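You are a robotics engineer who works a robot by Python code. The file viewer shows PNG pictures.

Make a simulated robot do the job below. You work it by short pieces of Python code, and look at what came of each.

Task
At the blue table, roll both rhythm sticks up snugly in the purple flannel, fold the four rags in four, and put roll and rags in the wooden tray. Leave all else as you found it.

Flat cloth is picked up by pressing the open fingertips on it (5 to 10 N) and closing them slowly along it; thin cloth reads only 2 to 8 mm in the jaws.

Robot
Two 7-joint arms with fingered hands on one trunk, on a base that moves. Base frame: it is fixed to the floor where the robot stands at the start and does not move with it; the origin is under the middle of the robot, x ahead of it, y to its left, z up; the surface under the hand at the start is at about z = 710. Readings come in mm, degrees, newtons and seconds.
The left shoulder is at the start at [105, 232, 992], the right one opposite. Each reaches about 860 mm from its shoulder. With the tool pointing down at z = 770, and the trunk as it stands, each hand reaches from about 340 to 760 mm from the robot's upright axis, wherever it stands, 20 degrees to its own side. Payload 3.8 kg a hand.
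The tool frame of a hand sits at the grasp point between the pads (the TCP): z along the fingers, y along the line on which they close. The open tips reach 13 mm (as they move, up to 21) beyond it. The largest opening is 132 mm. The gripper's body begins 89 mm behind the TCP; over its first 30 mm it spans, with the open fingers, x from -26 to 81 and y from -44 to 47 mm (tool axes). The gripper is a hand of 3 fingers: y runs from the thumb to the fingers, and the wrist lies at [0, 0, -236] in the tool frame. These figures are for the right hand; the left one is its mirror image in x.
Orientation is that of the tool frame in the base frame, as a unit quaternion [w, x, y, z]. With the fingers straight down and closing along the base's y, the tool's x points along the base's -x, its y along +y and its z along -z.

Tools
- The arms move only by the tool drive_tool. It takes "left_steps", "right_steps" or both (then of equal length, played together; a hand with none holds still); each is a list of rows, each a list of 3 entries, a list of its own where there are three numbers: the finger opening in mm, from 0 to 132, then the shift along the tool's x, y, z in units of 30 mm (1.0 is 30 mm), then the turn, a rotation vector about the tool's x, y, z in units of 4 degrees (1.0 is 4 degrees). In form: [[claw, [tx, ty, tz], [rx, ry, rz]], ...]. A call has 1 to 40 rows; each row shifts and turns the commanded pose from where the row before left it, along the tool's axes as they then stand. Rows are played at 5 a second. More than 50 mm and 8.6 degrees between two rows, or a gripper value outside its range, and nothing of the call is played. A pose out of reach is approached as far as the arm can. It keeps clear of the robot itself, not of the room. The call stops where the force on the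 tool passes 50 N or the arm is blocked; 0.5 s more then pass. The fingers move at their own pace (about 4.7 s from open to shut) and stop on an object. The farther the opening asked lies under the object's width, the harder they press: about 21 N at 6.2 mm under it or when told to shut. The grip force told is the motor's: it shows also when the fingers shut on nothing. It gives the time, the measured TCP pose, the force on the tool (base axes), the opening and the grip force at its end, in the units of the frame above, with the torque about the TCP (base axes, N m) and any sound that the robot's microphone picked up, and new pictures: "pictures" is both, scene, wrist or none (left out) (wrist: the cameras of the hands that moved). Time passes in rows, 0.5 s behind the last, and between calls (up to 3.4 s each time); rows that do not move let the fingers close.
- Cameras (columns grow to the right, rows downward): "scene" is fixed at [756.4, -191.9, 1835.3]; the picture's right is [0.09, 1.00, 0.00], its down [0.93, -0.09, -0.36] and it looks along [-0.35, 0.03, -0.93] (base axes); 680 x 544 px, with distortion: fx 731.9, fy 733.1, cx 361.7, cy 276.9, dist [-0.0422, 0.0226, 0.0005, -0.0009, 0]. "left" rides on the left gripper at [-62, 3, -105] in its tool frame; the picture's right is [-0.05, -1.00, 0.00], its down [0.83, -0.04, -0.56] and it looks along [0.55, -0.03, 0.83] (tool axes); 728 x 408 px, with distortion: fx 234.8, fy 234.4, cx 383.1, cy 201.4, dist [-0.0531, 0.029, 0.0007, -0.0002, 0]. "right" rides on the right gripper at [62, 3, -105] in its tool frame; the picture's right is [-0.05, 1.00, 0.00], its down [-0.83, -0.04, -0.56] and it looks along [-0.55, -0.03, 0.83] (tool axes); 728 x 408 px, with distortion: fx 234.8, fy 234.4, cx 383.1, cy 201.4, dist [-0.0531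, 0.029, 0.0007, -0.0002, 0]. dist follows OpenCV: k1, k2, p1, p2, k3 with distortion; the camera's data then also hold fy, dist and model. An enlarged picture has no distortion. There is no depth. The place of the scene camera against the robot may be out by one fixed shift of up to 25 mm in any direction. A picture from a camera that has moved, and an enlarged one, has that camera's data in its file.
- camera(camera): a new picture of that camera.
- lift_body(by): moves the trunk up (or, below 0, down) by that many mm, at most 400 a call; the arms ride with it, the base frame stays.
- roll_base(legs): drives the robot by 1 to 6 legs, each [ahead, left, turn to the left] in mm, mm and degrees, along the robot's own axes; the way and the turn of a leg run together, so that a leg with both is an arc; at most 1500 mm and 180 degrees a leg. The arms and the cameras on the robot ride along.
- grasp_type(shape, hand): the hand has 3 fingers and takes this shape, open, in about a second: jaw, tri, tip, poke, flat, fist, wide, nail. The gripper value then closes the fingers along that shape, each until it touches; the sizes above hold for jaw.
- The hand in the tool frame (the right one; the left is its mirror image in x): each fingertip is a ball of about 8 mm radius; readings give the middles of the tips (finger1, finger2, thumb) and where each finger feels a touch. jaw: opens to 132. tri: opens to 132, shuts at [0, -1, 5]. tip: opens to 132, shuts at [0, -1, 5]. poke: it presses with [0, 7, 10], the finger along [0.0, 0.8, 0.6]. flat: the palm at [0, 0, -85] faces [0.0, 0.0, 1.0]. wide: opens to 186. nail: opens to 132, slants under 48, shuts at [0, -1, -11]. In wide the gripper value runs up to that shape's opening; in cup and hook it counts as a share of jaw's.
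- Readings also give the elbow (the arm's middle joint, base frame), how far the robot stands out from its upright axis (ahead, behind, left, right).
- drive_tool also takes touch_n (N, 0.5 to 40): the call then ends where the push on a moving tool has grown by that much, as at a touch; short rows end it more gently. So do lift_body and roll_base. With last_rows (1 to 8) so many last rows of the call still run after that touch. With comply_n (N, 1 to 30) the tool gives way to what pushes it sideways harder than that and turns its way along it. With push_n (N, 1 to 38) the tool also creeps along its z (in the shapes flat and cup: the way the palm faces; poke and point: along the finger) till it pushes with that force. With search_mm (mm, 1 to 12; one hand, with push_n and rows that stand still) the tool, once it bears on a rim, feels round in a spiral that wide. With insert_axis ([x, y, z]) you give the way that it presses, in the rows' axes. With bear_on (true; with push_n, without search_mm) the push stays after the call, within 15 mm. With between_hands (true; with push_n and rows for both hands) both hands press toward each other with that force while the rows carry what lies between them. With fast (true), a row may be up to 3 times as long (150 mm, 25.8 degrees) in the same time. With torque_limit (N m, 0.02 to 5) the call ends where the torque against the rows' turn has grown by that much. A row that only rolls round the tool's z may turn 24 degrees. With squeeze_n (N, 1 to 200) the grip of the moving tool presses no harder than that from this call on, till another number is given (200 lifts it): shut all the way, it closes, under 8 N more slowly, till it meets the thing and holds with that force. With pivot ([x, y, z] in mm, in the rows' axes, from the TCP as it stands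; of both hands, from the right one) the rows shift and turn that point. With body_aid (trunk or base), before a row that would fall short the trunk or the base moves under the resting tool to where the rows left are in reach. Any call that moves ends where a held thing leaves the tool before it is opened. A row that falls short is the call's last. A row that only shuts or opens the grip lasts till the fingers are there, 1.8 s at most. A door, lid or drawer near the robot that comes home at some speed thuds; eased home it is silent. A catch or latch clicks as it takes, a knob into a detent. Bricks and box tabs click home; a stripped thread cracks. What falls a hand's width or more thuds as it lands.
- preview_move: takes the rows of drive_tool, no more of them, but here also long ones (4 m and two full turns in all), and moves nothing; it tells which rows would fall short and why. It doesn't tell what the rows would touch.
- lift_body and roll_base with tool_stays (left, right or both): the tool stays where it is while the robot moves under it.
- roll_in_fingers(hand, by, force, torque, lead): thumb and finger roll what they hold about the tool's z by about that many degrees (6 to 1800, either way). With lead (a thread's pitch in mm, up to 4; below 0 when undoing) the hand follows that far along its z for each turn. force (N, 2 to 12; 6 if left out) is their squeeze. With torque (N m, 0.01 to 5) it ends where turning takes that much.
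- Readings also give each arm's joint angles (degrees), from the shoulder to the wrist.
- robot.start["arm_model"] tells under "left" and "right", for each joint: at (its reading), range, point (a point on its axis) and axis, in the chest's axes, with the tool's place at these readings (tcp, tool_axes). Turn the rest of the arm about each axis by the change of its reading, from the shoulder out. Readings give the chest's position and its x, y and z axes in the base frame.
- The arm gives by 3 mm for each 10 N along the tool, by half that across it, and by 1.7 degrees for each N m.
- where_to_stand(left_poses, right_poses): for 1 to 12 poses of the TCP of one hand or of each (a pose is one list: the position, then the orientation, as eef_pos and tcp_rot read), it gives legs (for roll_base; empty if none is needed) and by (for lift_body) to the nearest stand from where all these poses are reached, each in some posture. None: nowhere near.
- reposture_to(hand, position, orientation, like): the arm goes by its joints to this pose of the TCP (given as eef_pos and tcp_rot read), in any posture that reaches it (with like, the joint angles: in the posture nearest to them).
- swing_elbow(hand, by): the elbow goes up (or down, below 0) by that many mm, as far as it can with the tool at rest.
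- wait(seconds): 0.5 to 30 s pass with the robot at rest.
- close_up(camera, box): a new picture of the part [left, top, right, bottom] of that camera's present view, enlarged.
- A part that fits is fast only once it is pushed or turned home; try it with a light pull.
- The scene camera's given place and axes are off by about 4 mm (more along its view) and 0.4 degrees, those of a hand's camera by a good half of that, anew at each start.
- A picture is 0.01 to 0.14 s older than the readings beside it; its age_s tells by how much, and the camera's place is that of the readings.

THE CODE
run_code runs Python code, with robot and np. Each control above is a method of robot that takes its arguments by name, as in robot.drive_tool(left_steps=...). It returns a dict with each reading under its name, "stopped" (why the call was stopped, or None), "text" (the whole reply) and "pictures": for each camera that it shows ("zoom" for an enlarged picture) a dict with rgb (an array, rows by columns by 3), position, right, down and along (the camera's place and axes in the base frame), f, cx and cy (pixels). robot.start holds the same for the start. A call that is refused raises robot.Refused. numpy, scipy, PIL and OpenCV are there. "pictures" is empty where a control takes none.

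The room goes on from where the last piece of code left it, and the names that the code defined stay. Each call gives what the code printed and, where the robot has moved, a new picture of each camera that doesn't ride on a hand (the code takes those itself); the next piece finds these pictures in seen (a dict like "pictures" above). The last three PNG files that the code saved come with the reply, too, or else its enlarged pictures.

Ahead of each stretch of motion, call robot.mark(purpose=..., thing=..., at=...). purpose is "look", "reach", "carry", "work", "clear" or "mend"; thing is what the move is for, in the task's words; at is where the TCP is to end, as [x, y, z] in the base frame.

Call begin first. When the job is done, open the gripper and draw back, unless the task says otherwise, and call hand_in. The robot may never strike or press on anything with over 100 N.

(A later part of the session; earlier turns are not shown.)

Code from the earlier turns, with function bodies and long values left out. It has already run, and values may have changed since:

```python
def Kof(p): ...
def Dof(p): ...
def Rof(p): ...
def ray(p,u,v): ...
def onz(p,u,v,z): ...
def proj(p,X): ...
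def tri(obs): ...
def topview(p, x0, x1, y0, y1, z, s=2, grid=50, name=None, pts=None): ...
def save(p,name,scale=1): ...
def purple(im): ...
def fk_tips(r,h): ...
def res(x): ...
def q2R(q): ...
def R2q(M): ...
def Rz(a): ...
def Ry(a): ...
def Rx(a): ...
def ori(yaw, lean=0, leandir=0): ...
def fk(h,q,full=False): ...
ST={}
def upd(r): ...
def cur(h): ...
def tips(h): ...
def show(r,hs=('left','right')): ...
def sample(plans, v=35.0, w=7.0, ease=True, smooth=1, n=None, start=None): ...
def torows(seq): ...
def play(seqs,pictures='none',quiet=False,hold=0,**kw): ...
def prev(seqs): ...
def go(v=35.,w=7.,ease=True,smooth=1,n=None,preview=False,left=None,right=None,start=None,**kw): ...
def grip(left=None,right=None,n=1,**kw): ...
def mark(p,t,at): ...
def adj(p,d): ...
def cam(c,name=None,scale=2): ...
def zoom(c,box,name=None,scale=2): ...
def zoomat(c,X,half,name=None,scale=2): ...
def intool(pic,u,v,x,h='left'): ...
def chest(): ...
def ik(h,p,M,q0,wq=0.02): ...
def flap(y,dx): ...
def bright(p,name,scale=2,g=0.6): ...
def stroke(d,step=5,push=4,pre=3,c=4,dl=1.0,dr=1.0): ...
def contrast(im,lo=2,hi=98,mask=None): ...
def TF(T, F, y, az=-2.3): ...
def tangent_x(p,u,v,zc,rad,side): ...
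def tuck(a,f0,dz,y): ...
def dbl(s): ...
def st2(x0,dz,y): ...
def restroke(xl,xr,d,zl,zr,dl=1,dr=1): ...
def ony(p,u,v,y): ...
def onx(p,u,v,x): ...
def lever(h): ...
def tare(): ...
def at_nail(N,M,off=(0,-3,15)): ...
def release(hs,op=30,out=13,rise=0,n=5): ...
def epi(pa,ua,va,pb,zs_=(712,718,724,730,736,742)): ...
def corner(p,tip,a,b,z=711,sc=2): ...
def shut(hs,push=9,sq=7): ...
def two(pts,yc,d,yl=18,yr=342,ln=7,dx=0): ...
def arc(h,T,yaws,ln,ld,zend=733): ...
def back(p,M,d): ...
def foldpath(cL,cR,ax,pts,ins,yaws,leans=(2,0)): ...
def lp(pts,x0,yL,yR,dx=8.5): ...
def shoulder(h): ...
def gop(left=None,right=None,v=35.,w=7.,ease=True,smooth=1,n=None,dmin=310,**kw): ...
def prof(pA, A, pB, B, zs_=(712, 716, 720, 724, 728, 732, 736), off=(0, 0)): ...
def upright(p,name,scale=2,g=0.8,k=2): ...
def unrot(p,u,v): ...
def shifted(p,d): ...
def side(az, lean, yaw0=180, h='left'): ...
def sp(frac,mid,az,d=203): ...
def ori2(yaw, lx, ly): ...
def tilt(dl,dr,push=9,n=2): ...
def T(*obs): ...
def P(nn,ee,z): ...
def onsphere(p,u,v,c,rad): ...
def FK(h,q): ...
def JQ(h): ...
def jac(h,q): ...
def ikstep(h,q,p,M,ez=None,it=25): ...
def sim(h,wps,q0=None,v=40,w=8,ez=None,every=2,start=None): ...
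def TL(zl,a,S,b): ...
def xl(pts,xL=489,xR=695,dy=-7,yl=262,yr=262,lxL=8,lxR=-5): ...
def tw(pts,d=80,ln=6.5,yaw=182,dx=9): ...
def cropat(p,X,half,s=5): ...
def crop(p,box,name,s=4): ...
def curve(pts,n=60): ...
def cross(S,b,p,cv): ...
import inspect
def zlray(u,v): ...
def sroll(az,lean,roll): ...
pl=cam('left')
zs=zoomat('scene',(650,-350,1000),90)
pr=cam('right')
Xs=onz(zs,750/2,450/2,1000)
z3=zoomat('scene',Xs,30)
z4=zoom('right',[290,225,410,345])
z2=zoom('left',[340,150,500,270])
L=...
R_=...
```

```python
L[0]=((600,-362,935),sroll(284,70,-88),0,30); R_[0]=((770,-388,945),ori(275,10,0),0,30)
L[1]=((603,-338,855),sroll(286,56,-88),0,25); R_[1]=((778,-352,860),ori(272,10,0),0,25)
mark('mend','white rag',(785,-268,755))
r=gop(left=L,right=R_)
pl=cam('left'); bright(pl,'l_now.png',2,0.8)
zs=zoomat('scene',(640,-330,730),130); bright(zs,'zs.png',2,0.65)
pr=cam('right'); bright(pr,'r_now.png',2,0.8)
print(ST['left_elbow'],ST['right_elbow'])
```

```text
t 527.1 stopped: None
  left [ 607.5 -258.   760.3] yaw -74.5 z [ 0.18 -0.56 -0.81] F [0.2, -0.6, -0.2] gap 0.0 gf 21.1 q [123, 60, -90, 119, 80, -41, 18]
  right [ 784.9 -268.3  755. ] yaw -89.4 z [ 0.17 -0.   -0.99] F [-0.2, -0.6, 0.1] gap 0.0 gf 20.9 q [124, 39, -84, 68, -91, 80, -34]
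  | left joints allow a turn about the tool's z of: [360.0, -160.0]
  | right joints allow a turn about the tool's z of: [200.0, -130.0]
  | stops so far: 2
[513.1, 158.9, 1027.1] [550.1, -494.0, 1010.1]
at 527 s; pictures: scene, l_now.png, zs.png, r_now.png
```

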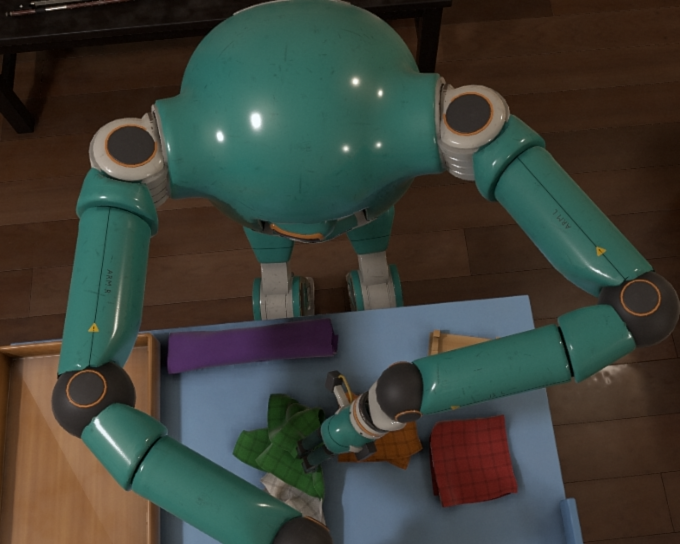

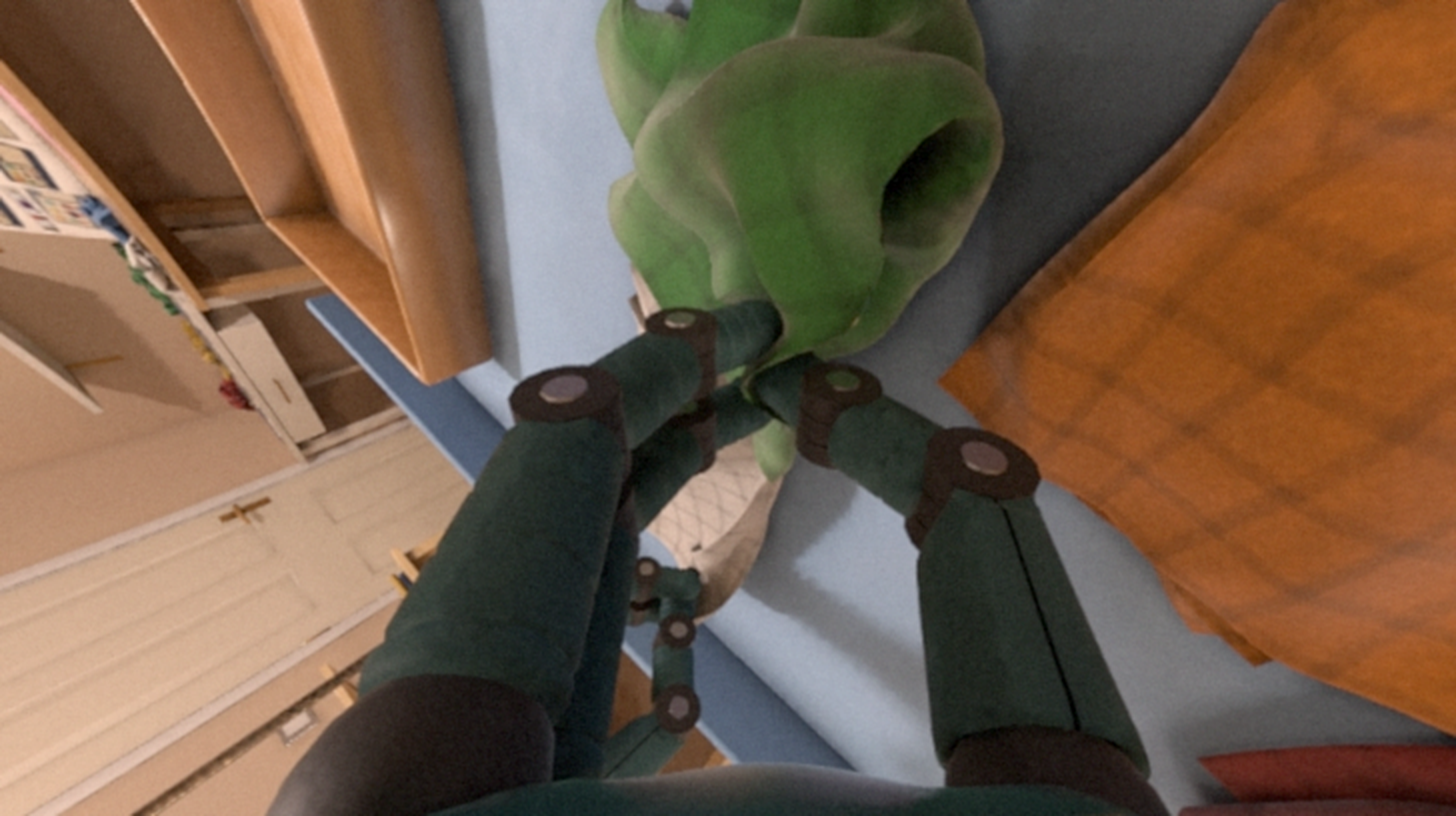

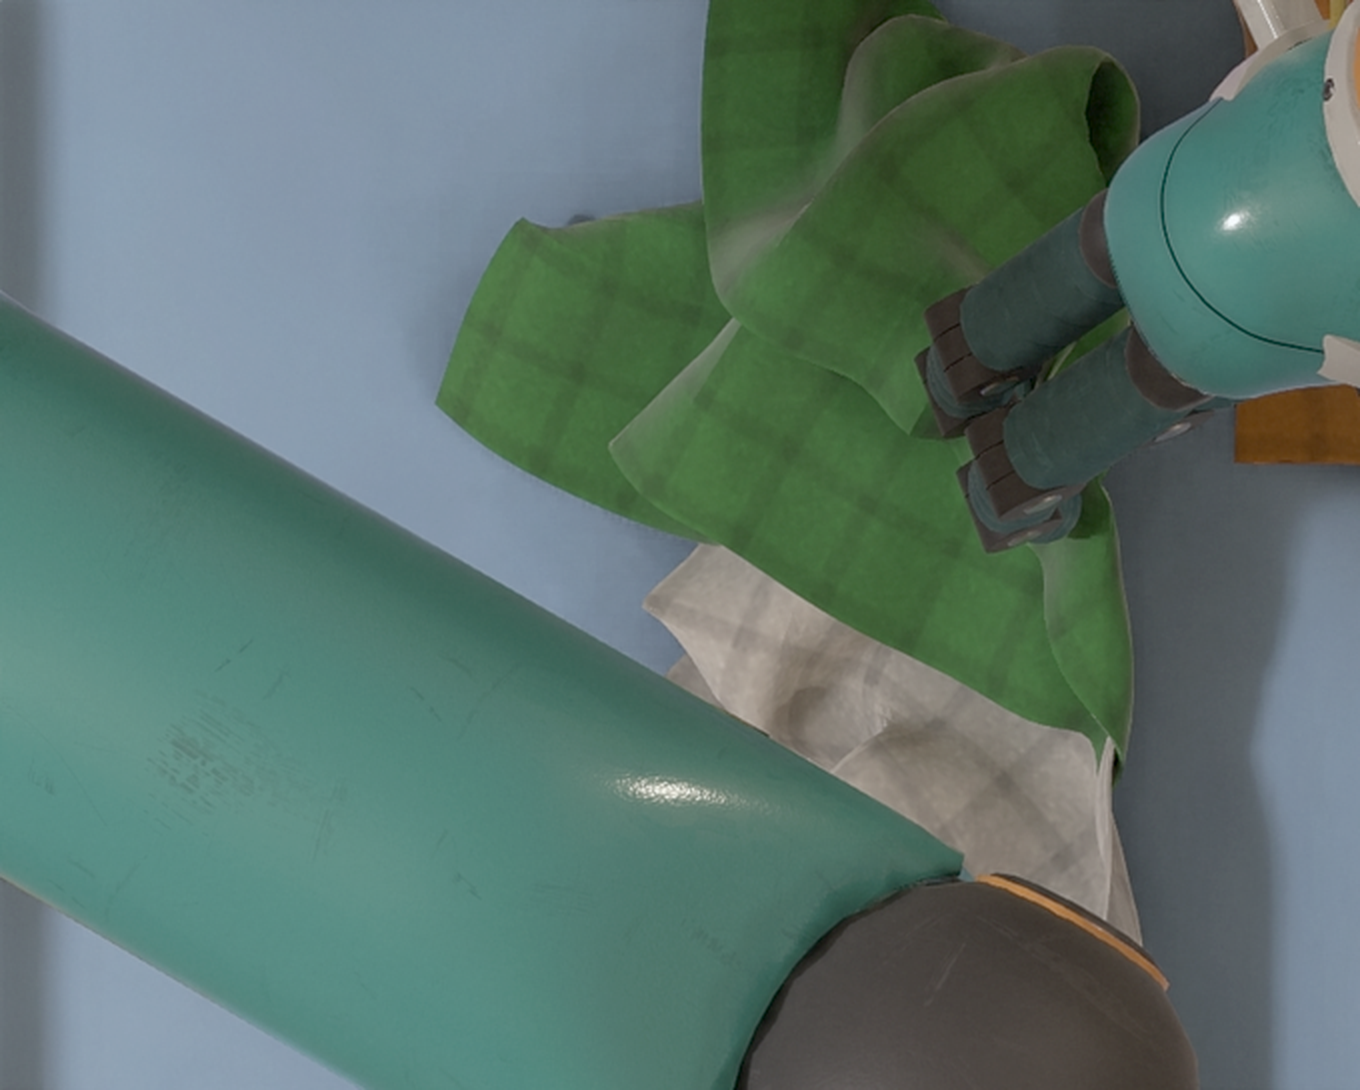

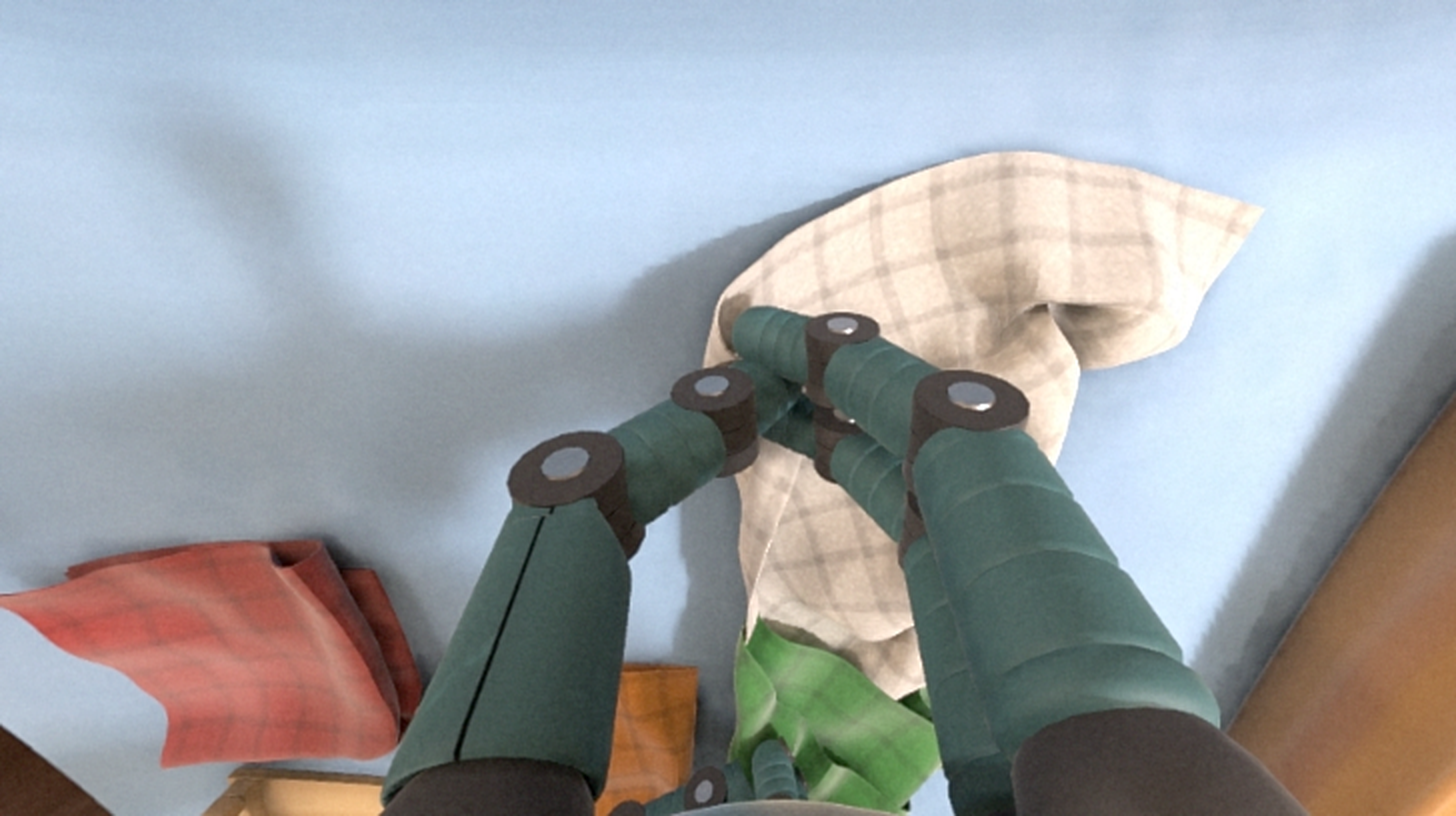

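```python
Xk,e=T((zs,1112,750),(pr,752,622)); print(Xk,e)
z3=zoomat('scene',Xk+[0,-10,0],40); bright(z3,'zs.png',2,0.65)
z4=zoomat('right',Xk+[0,-25,0],60); bright(z4,'zr.png',2,1.0)
z2=zoomat('left',Xk,45); bright(z2,'zl.png',2,0.7)
```

```text
[ 664.2 -253.4  724.8] [3.8, 3.8]
at 527 s; pictures: zs.png, zr.png, zl.png
```

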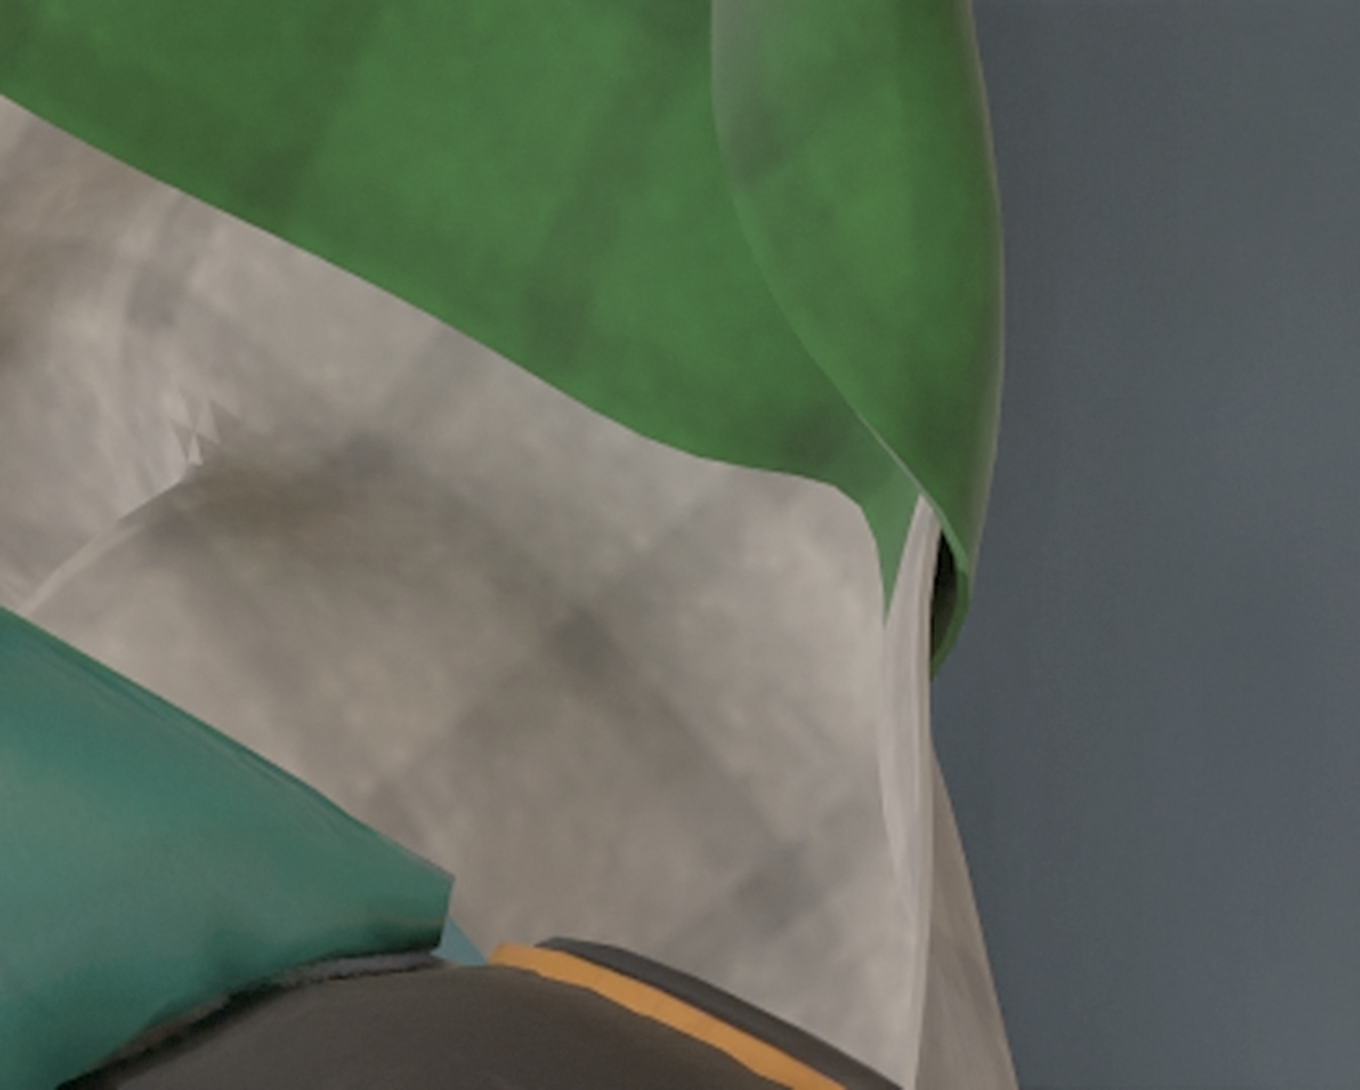

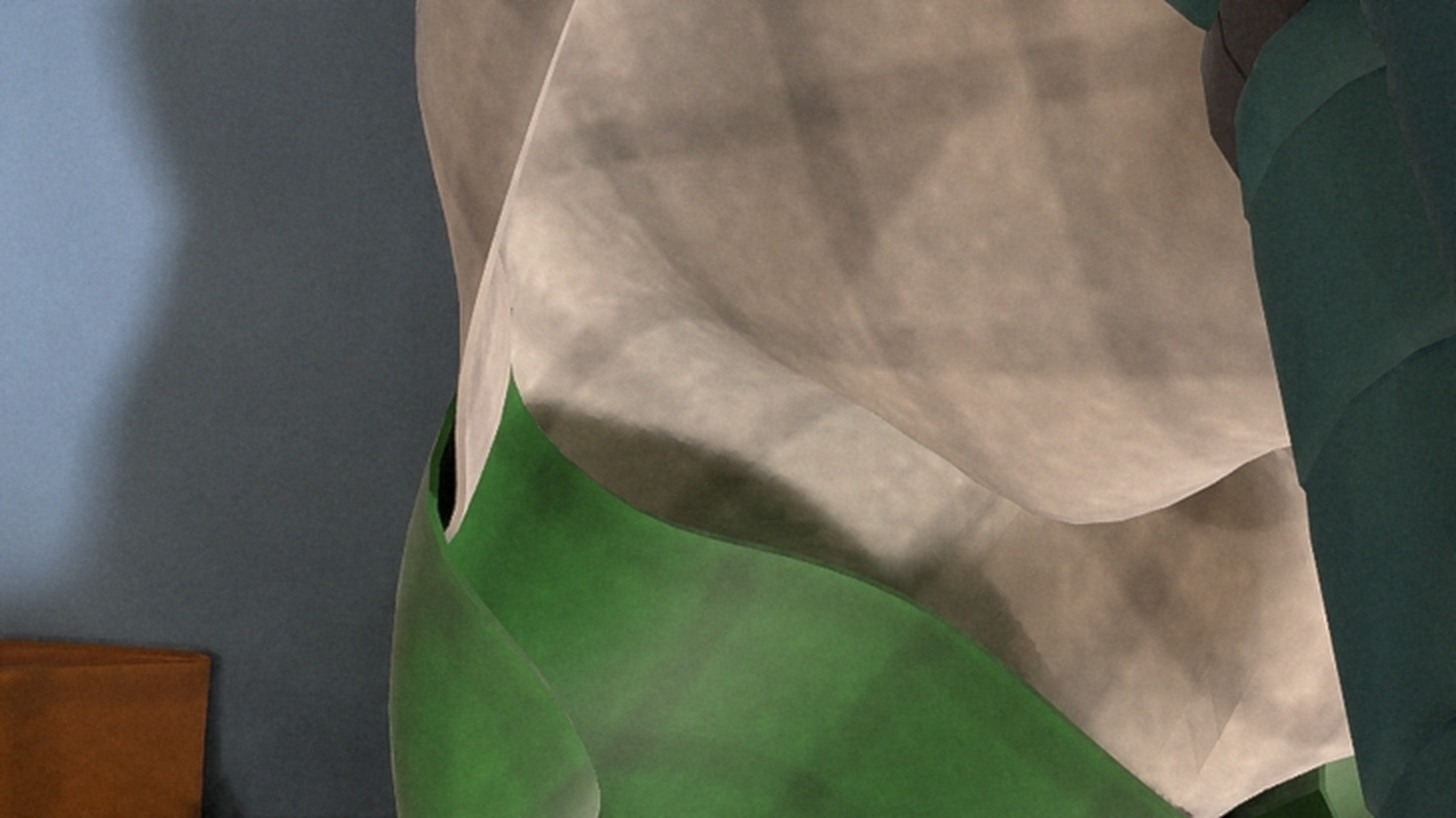

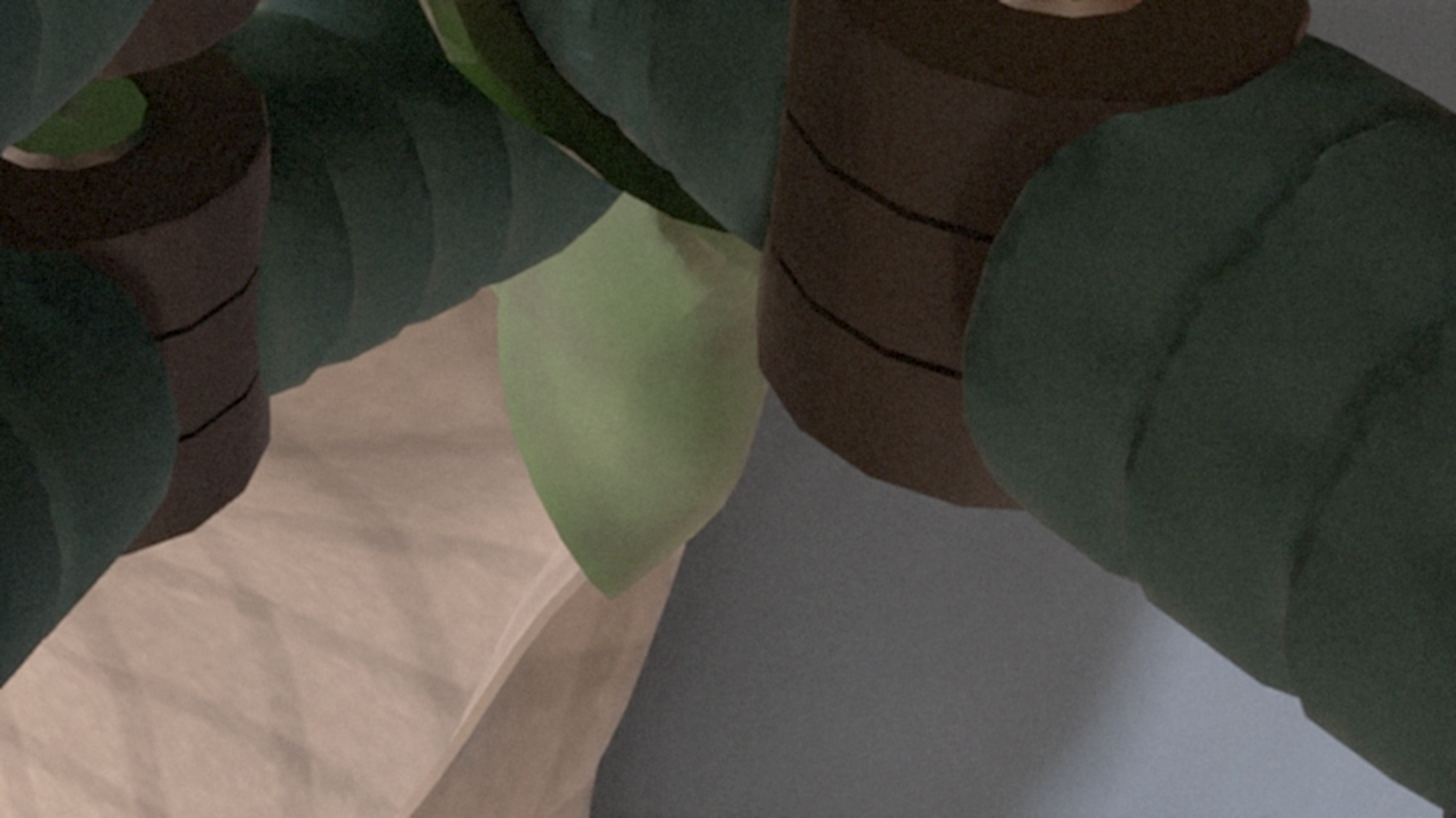

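```python
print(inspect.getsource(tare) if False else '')
pL,ML=cur('left')
MR2=ori2(270,-4,4)
mark('mend','white rag',(688,-297,728))
r=gop(right=[((748,-290,790),ori2(270,4,2),0,18),((695,-298,778),MR2,0,18),((688,-297,752),MR2,0,12)])
pl=cam('left'); bright(pl,'l_now.png',2,0.8)
zs=zoomat('scene',(660,-290,730),100); bright(zs,'zs.png',2,0.65)
pr=cam('right'); bright(pr,'r_now.png',2,0.8)
```

```text
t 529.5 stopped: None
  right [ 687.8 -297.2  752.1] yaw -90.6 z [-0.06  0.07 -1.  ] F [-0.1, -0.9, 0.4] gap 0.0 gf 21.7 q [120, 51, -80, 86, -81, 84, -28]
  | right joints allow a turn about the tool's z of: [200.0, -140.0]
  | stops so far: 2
at 530 s; pictures: scene, l_now.png, zs.png, r_now.png
```

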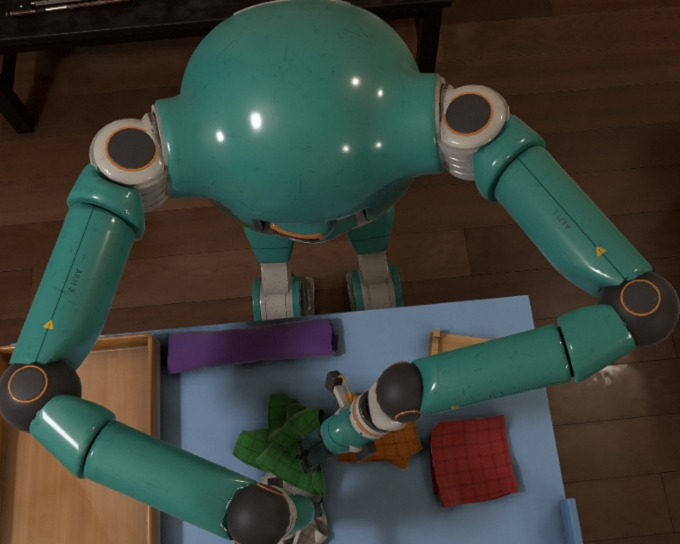

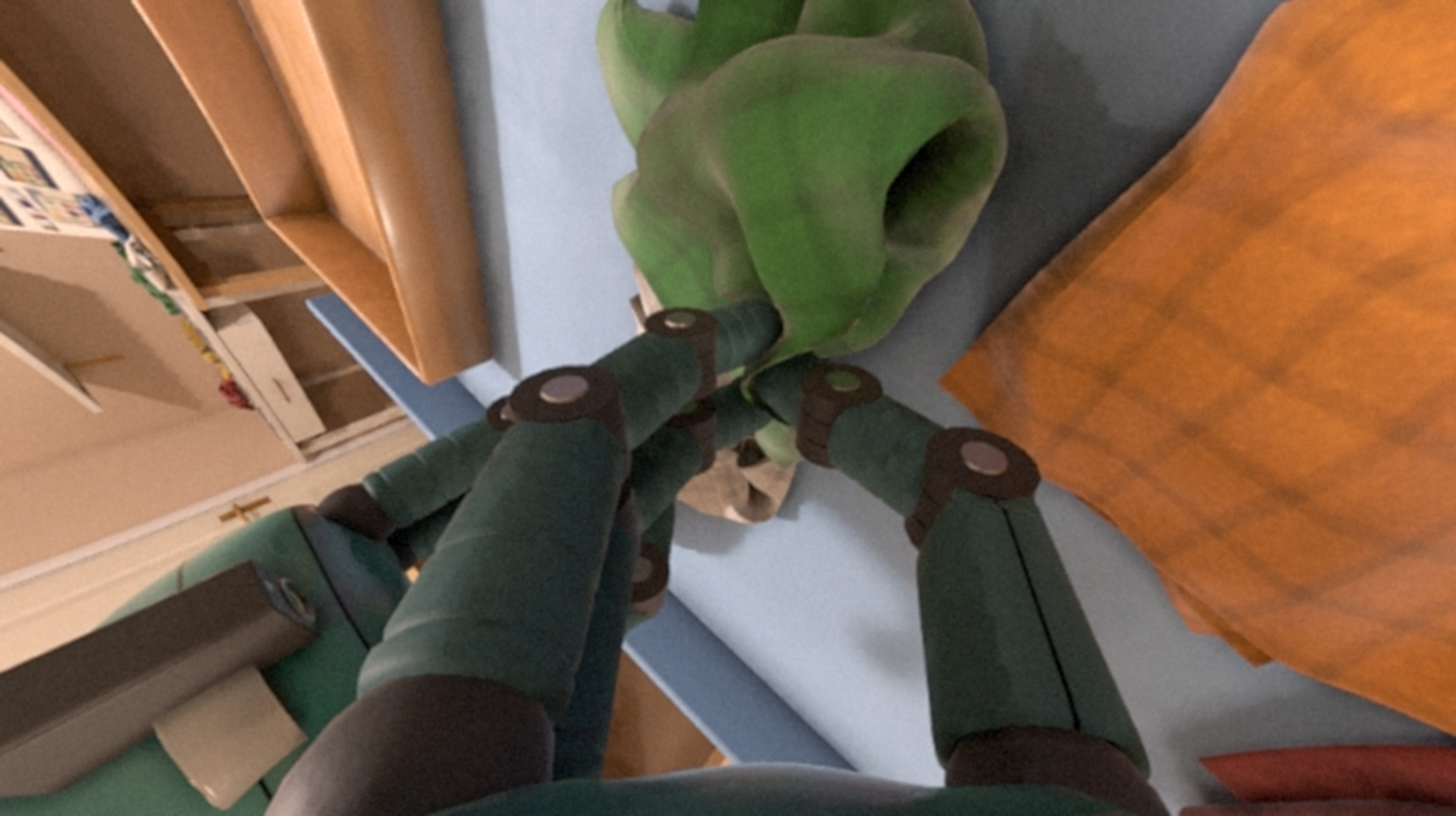

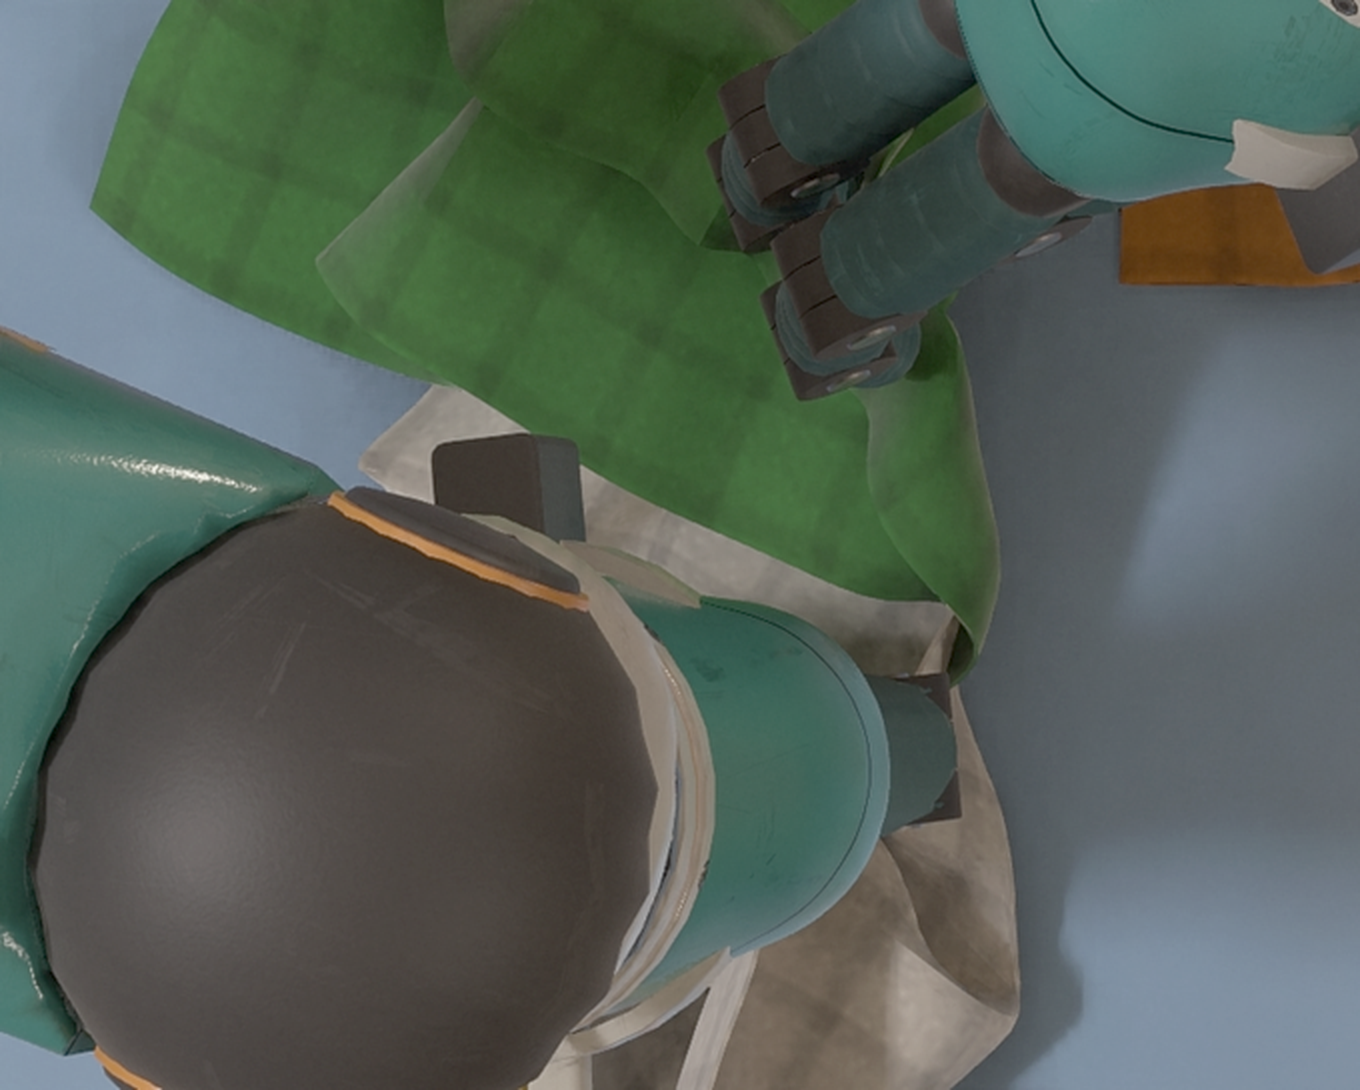

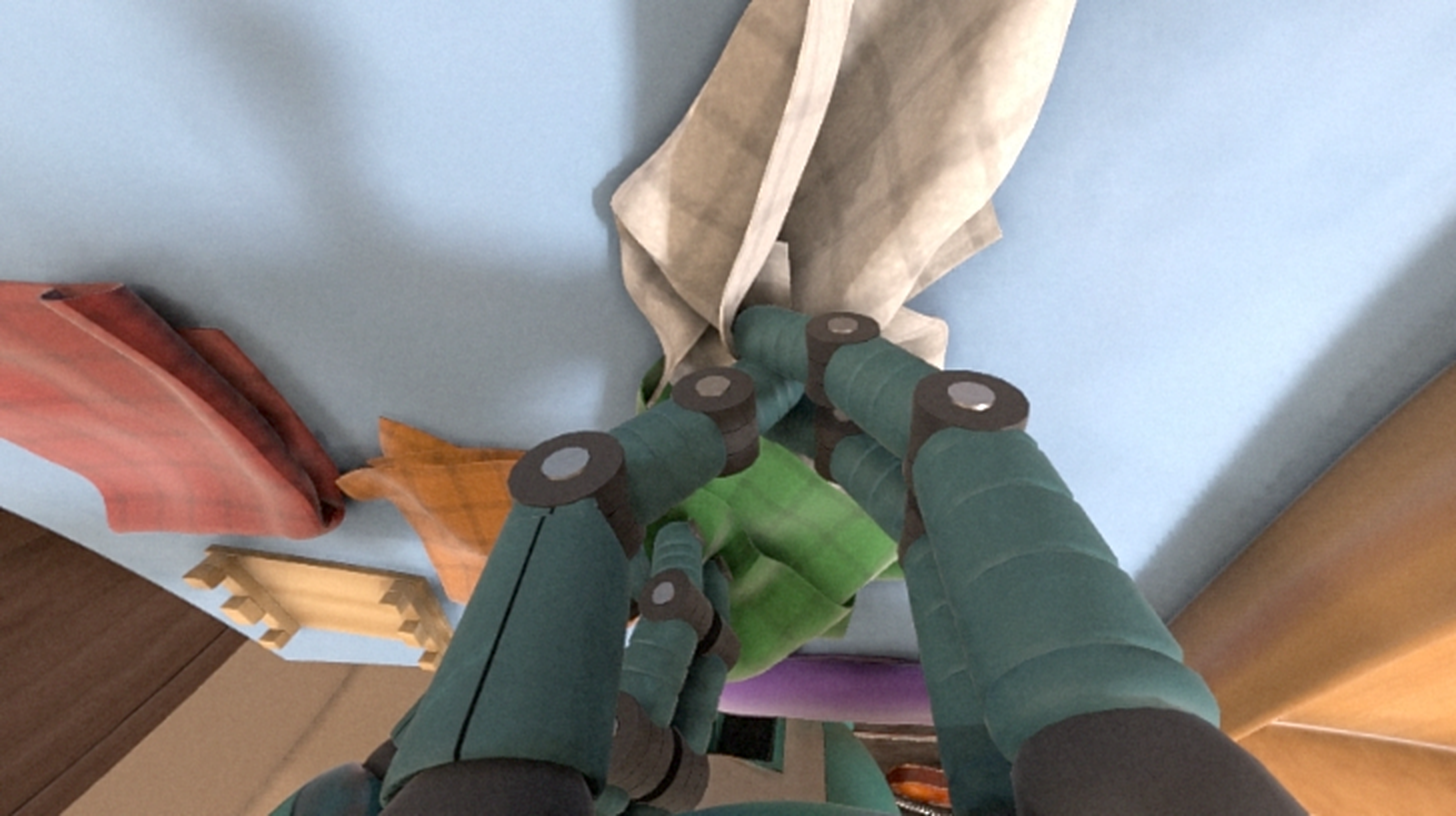

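```python
r=gop(right=[((686,-294,726),MR2,0,6)],ease=False,touch_n=4)
r=grip(right=0,n=4,push_n=14,bear_on=True)
zs=zoomat('scene',(660,-270,730),70); bright(zs,'zs.png',2,0.65)
pr=cam('right'); bright(pr,'r_now.png',2,0.8)
```

```text
t 531.0 stopped: None
  right [ 685.9 -293.7  726.4] yaw -90.0 z [-0.07  0.07 -0.99] F [-0.4, -0.8, 1.6] gap 0.0 gf 20.9 q [118, 50, -80, 85, -82, 82, -29]
  | right joints allow a turn about the tool's z of: [200.0, -140.0]
  | stops so far: 2
t 532.0 stopped: None
  right [ 686.3 -293.5  723.1] yaw -90.1 z [-0.07  0.07 -1.  ] F [-1.2, -3.2, 11.4] gap 0.0 gf 20.6 q [118, 50, -81, 85, -83, 82, -29]
  | left_mean force: [0.22, -0.58, -0.25]
  | right_mean force: [-0.16, -2.06, 7.84]
  | right_still pressing with: 14
  | right joints allow a turn about the tool's z of: [200.0, -140.0]
  | stops so far: 2
at 532 s; pictures: scene, zs.png, r_now.png
```

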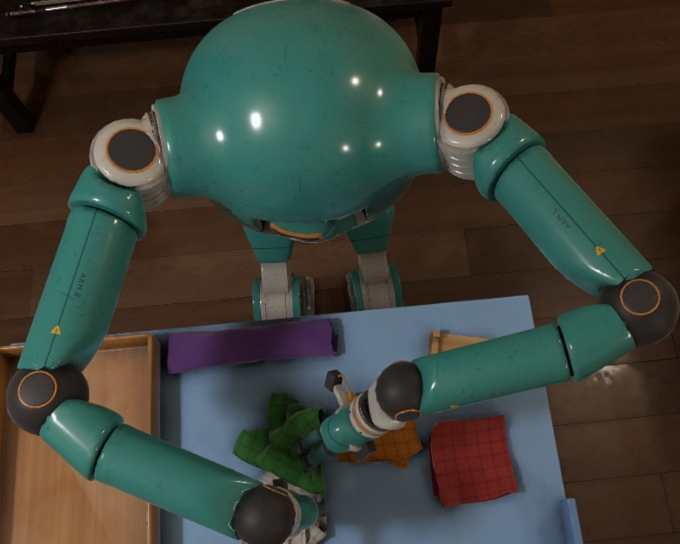

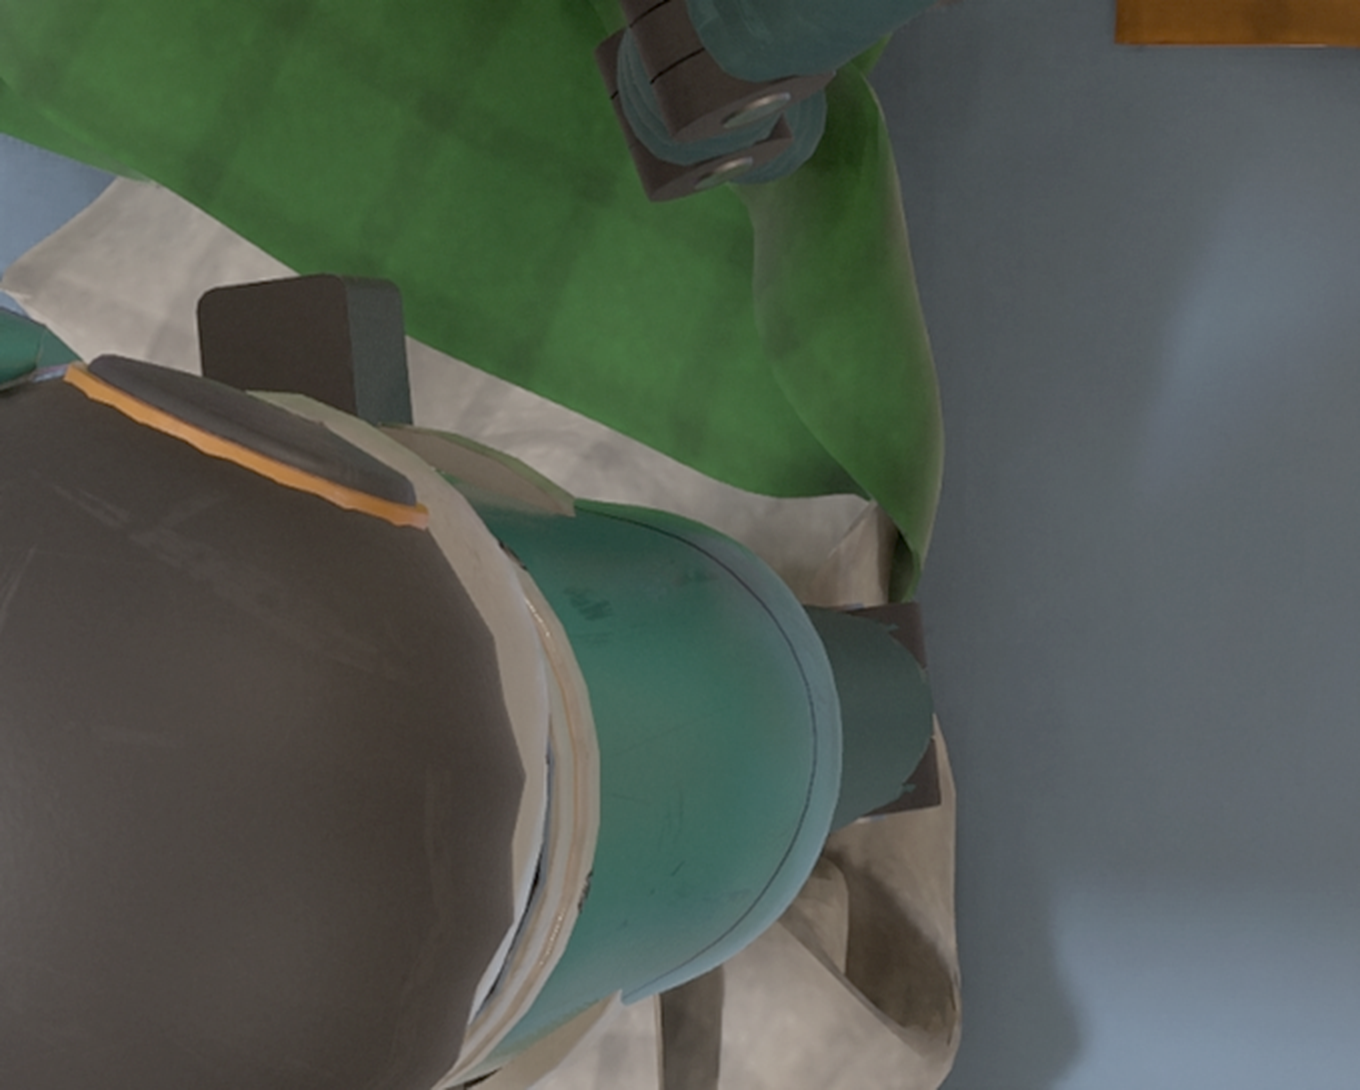

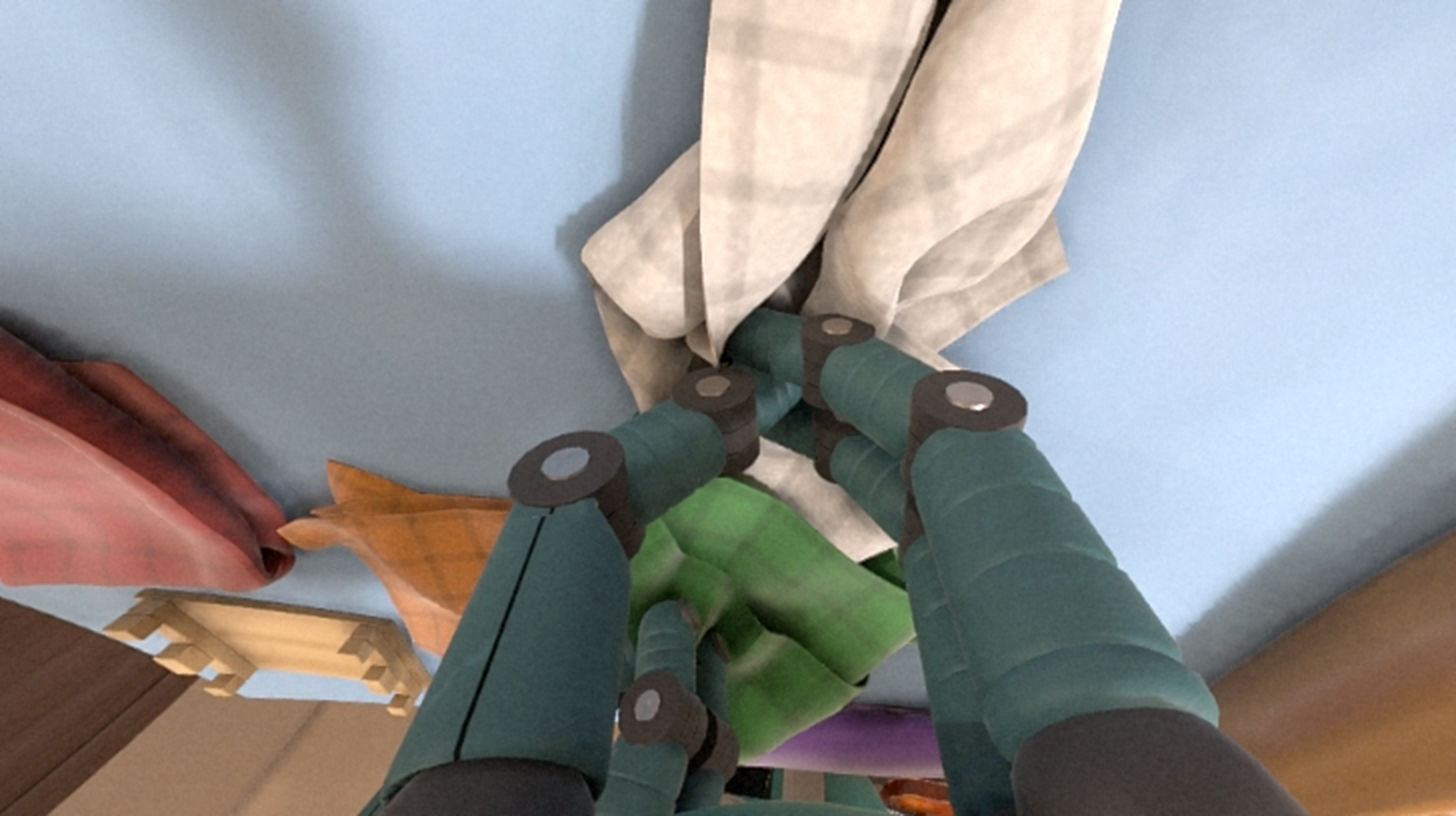

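```python
pL,ML=cur('left')
mark('mend','green rag',(608,-192,778))
r=gop(left=[((612,-228,766),ML,0,8),((608,-192,778),ML,0,4)],ease=False,touch_n=7); show(r,['right'])
zs=zoomat('scene',(650,-250,730),70); bright(zs,'zs.png',2,0.65)
pr=cam('right'); bright(pr,'r_now.png',2,0.8)
pl=cam('left'); bright(pl,'l_now.png',2,0.8)
```

```text
t 536.0 stopped: stopped in row 14 (left hand): the force on the tool changed by as much as was asked; the commanded pose now lies on the row's line, as far along as the tool got
  left [ 609.7 -194.9  777.1] yaw -74.6 z [ 0.18 -0.56 -0.81] F [2.8, -4.7, -2.7] gap 0.0 gf 20.9 q [122, 72, -90, 123, 89, -40, 6]
  | right_still pressing with: 14
  | left joints allow a turn about the tool's z of: [180.0, -160.0]
  | stops so far: 2
  | stopped in row 14 (left hand): the force on the tool changed by as much as was asked; the commanded pose now lies on the row's line, as far along as the tool got
  err left [ 1.7 -2.9 -0.9] 0.3
t 536.0 stopped: stopped in row 14 (left hand): the force on the tool changed by as much as was asked; the commanded pose now lies on the row's line, as far along as the tool got
  right [ 685.4 -290.7  722.6] yaw -90.0 z [-0.07  0.08 -0.99] F [-2.3, 1.5, 12.8] gap 0.0 gf 20.4 q [117, 49, -80, 85, -83, 82, -29]
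  | right_still pressing with: 14
  | left joints allow a turn about the tool's z of: [180.0, -160.0]
  | stops so far: 2
  | stopped in row 14 (left hand): the force on the tool changed by as much as was asked; the commanded pose now lies on the row's line, as far along as the tool got
at 536 s; pictures: scene, zs.png, r_now.png, l_now.png
```

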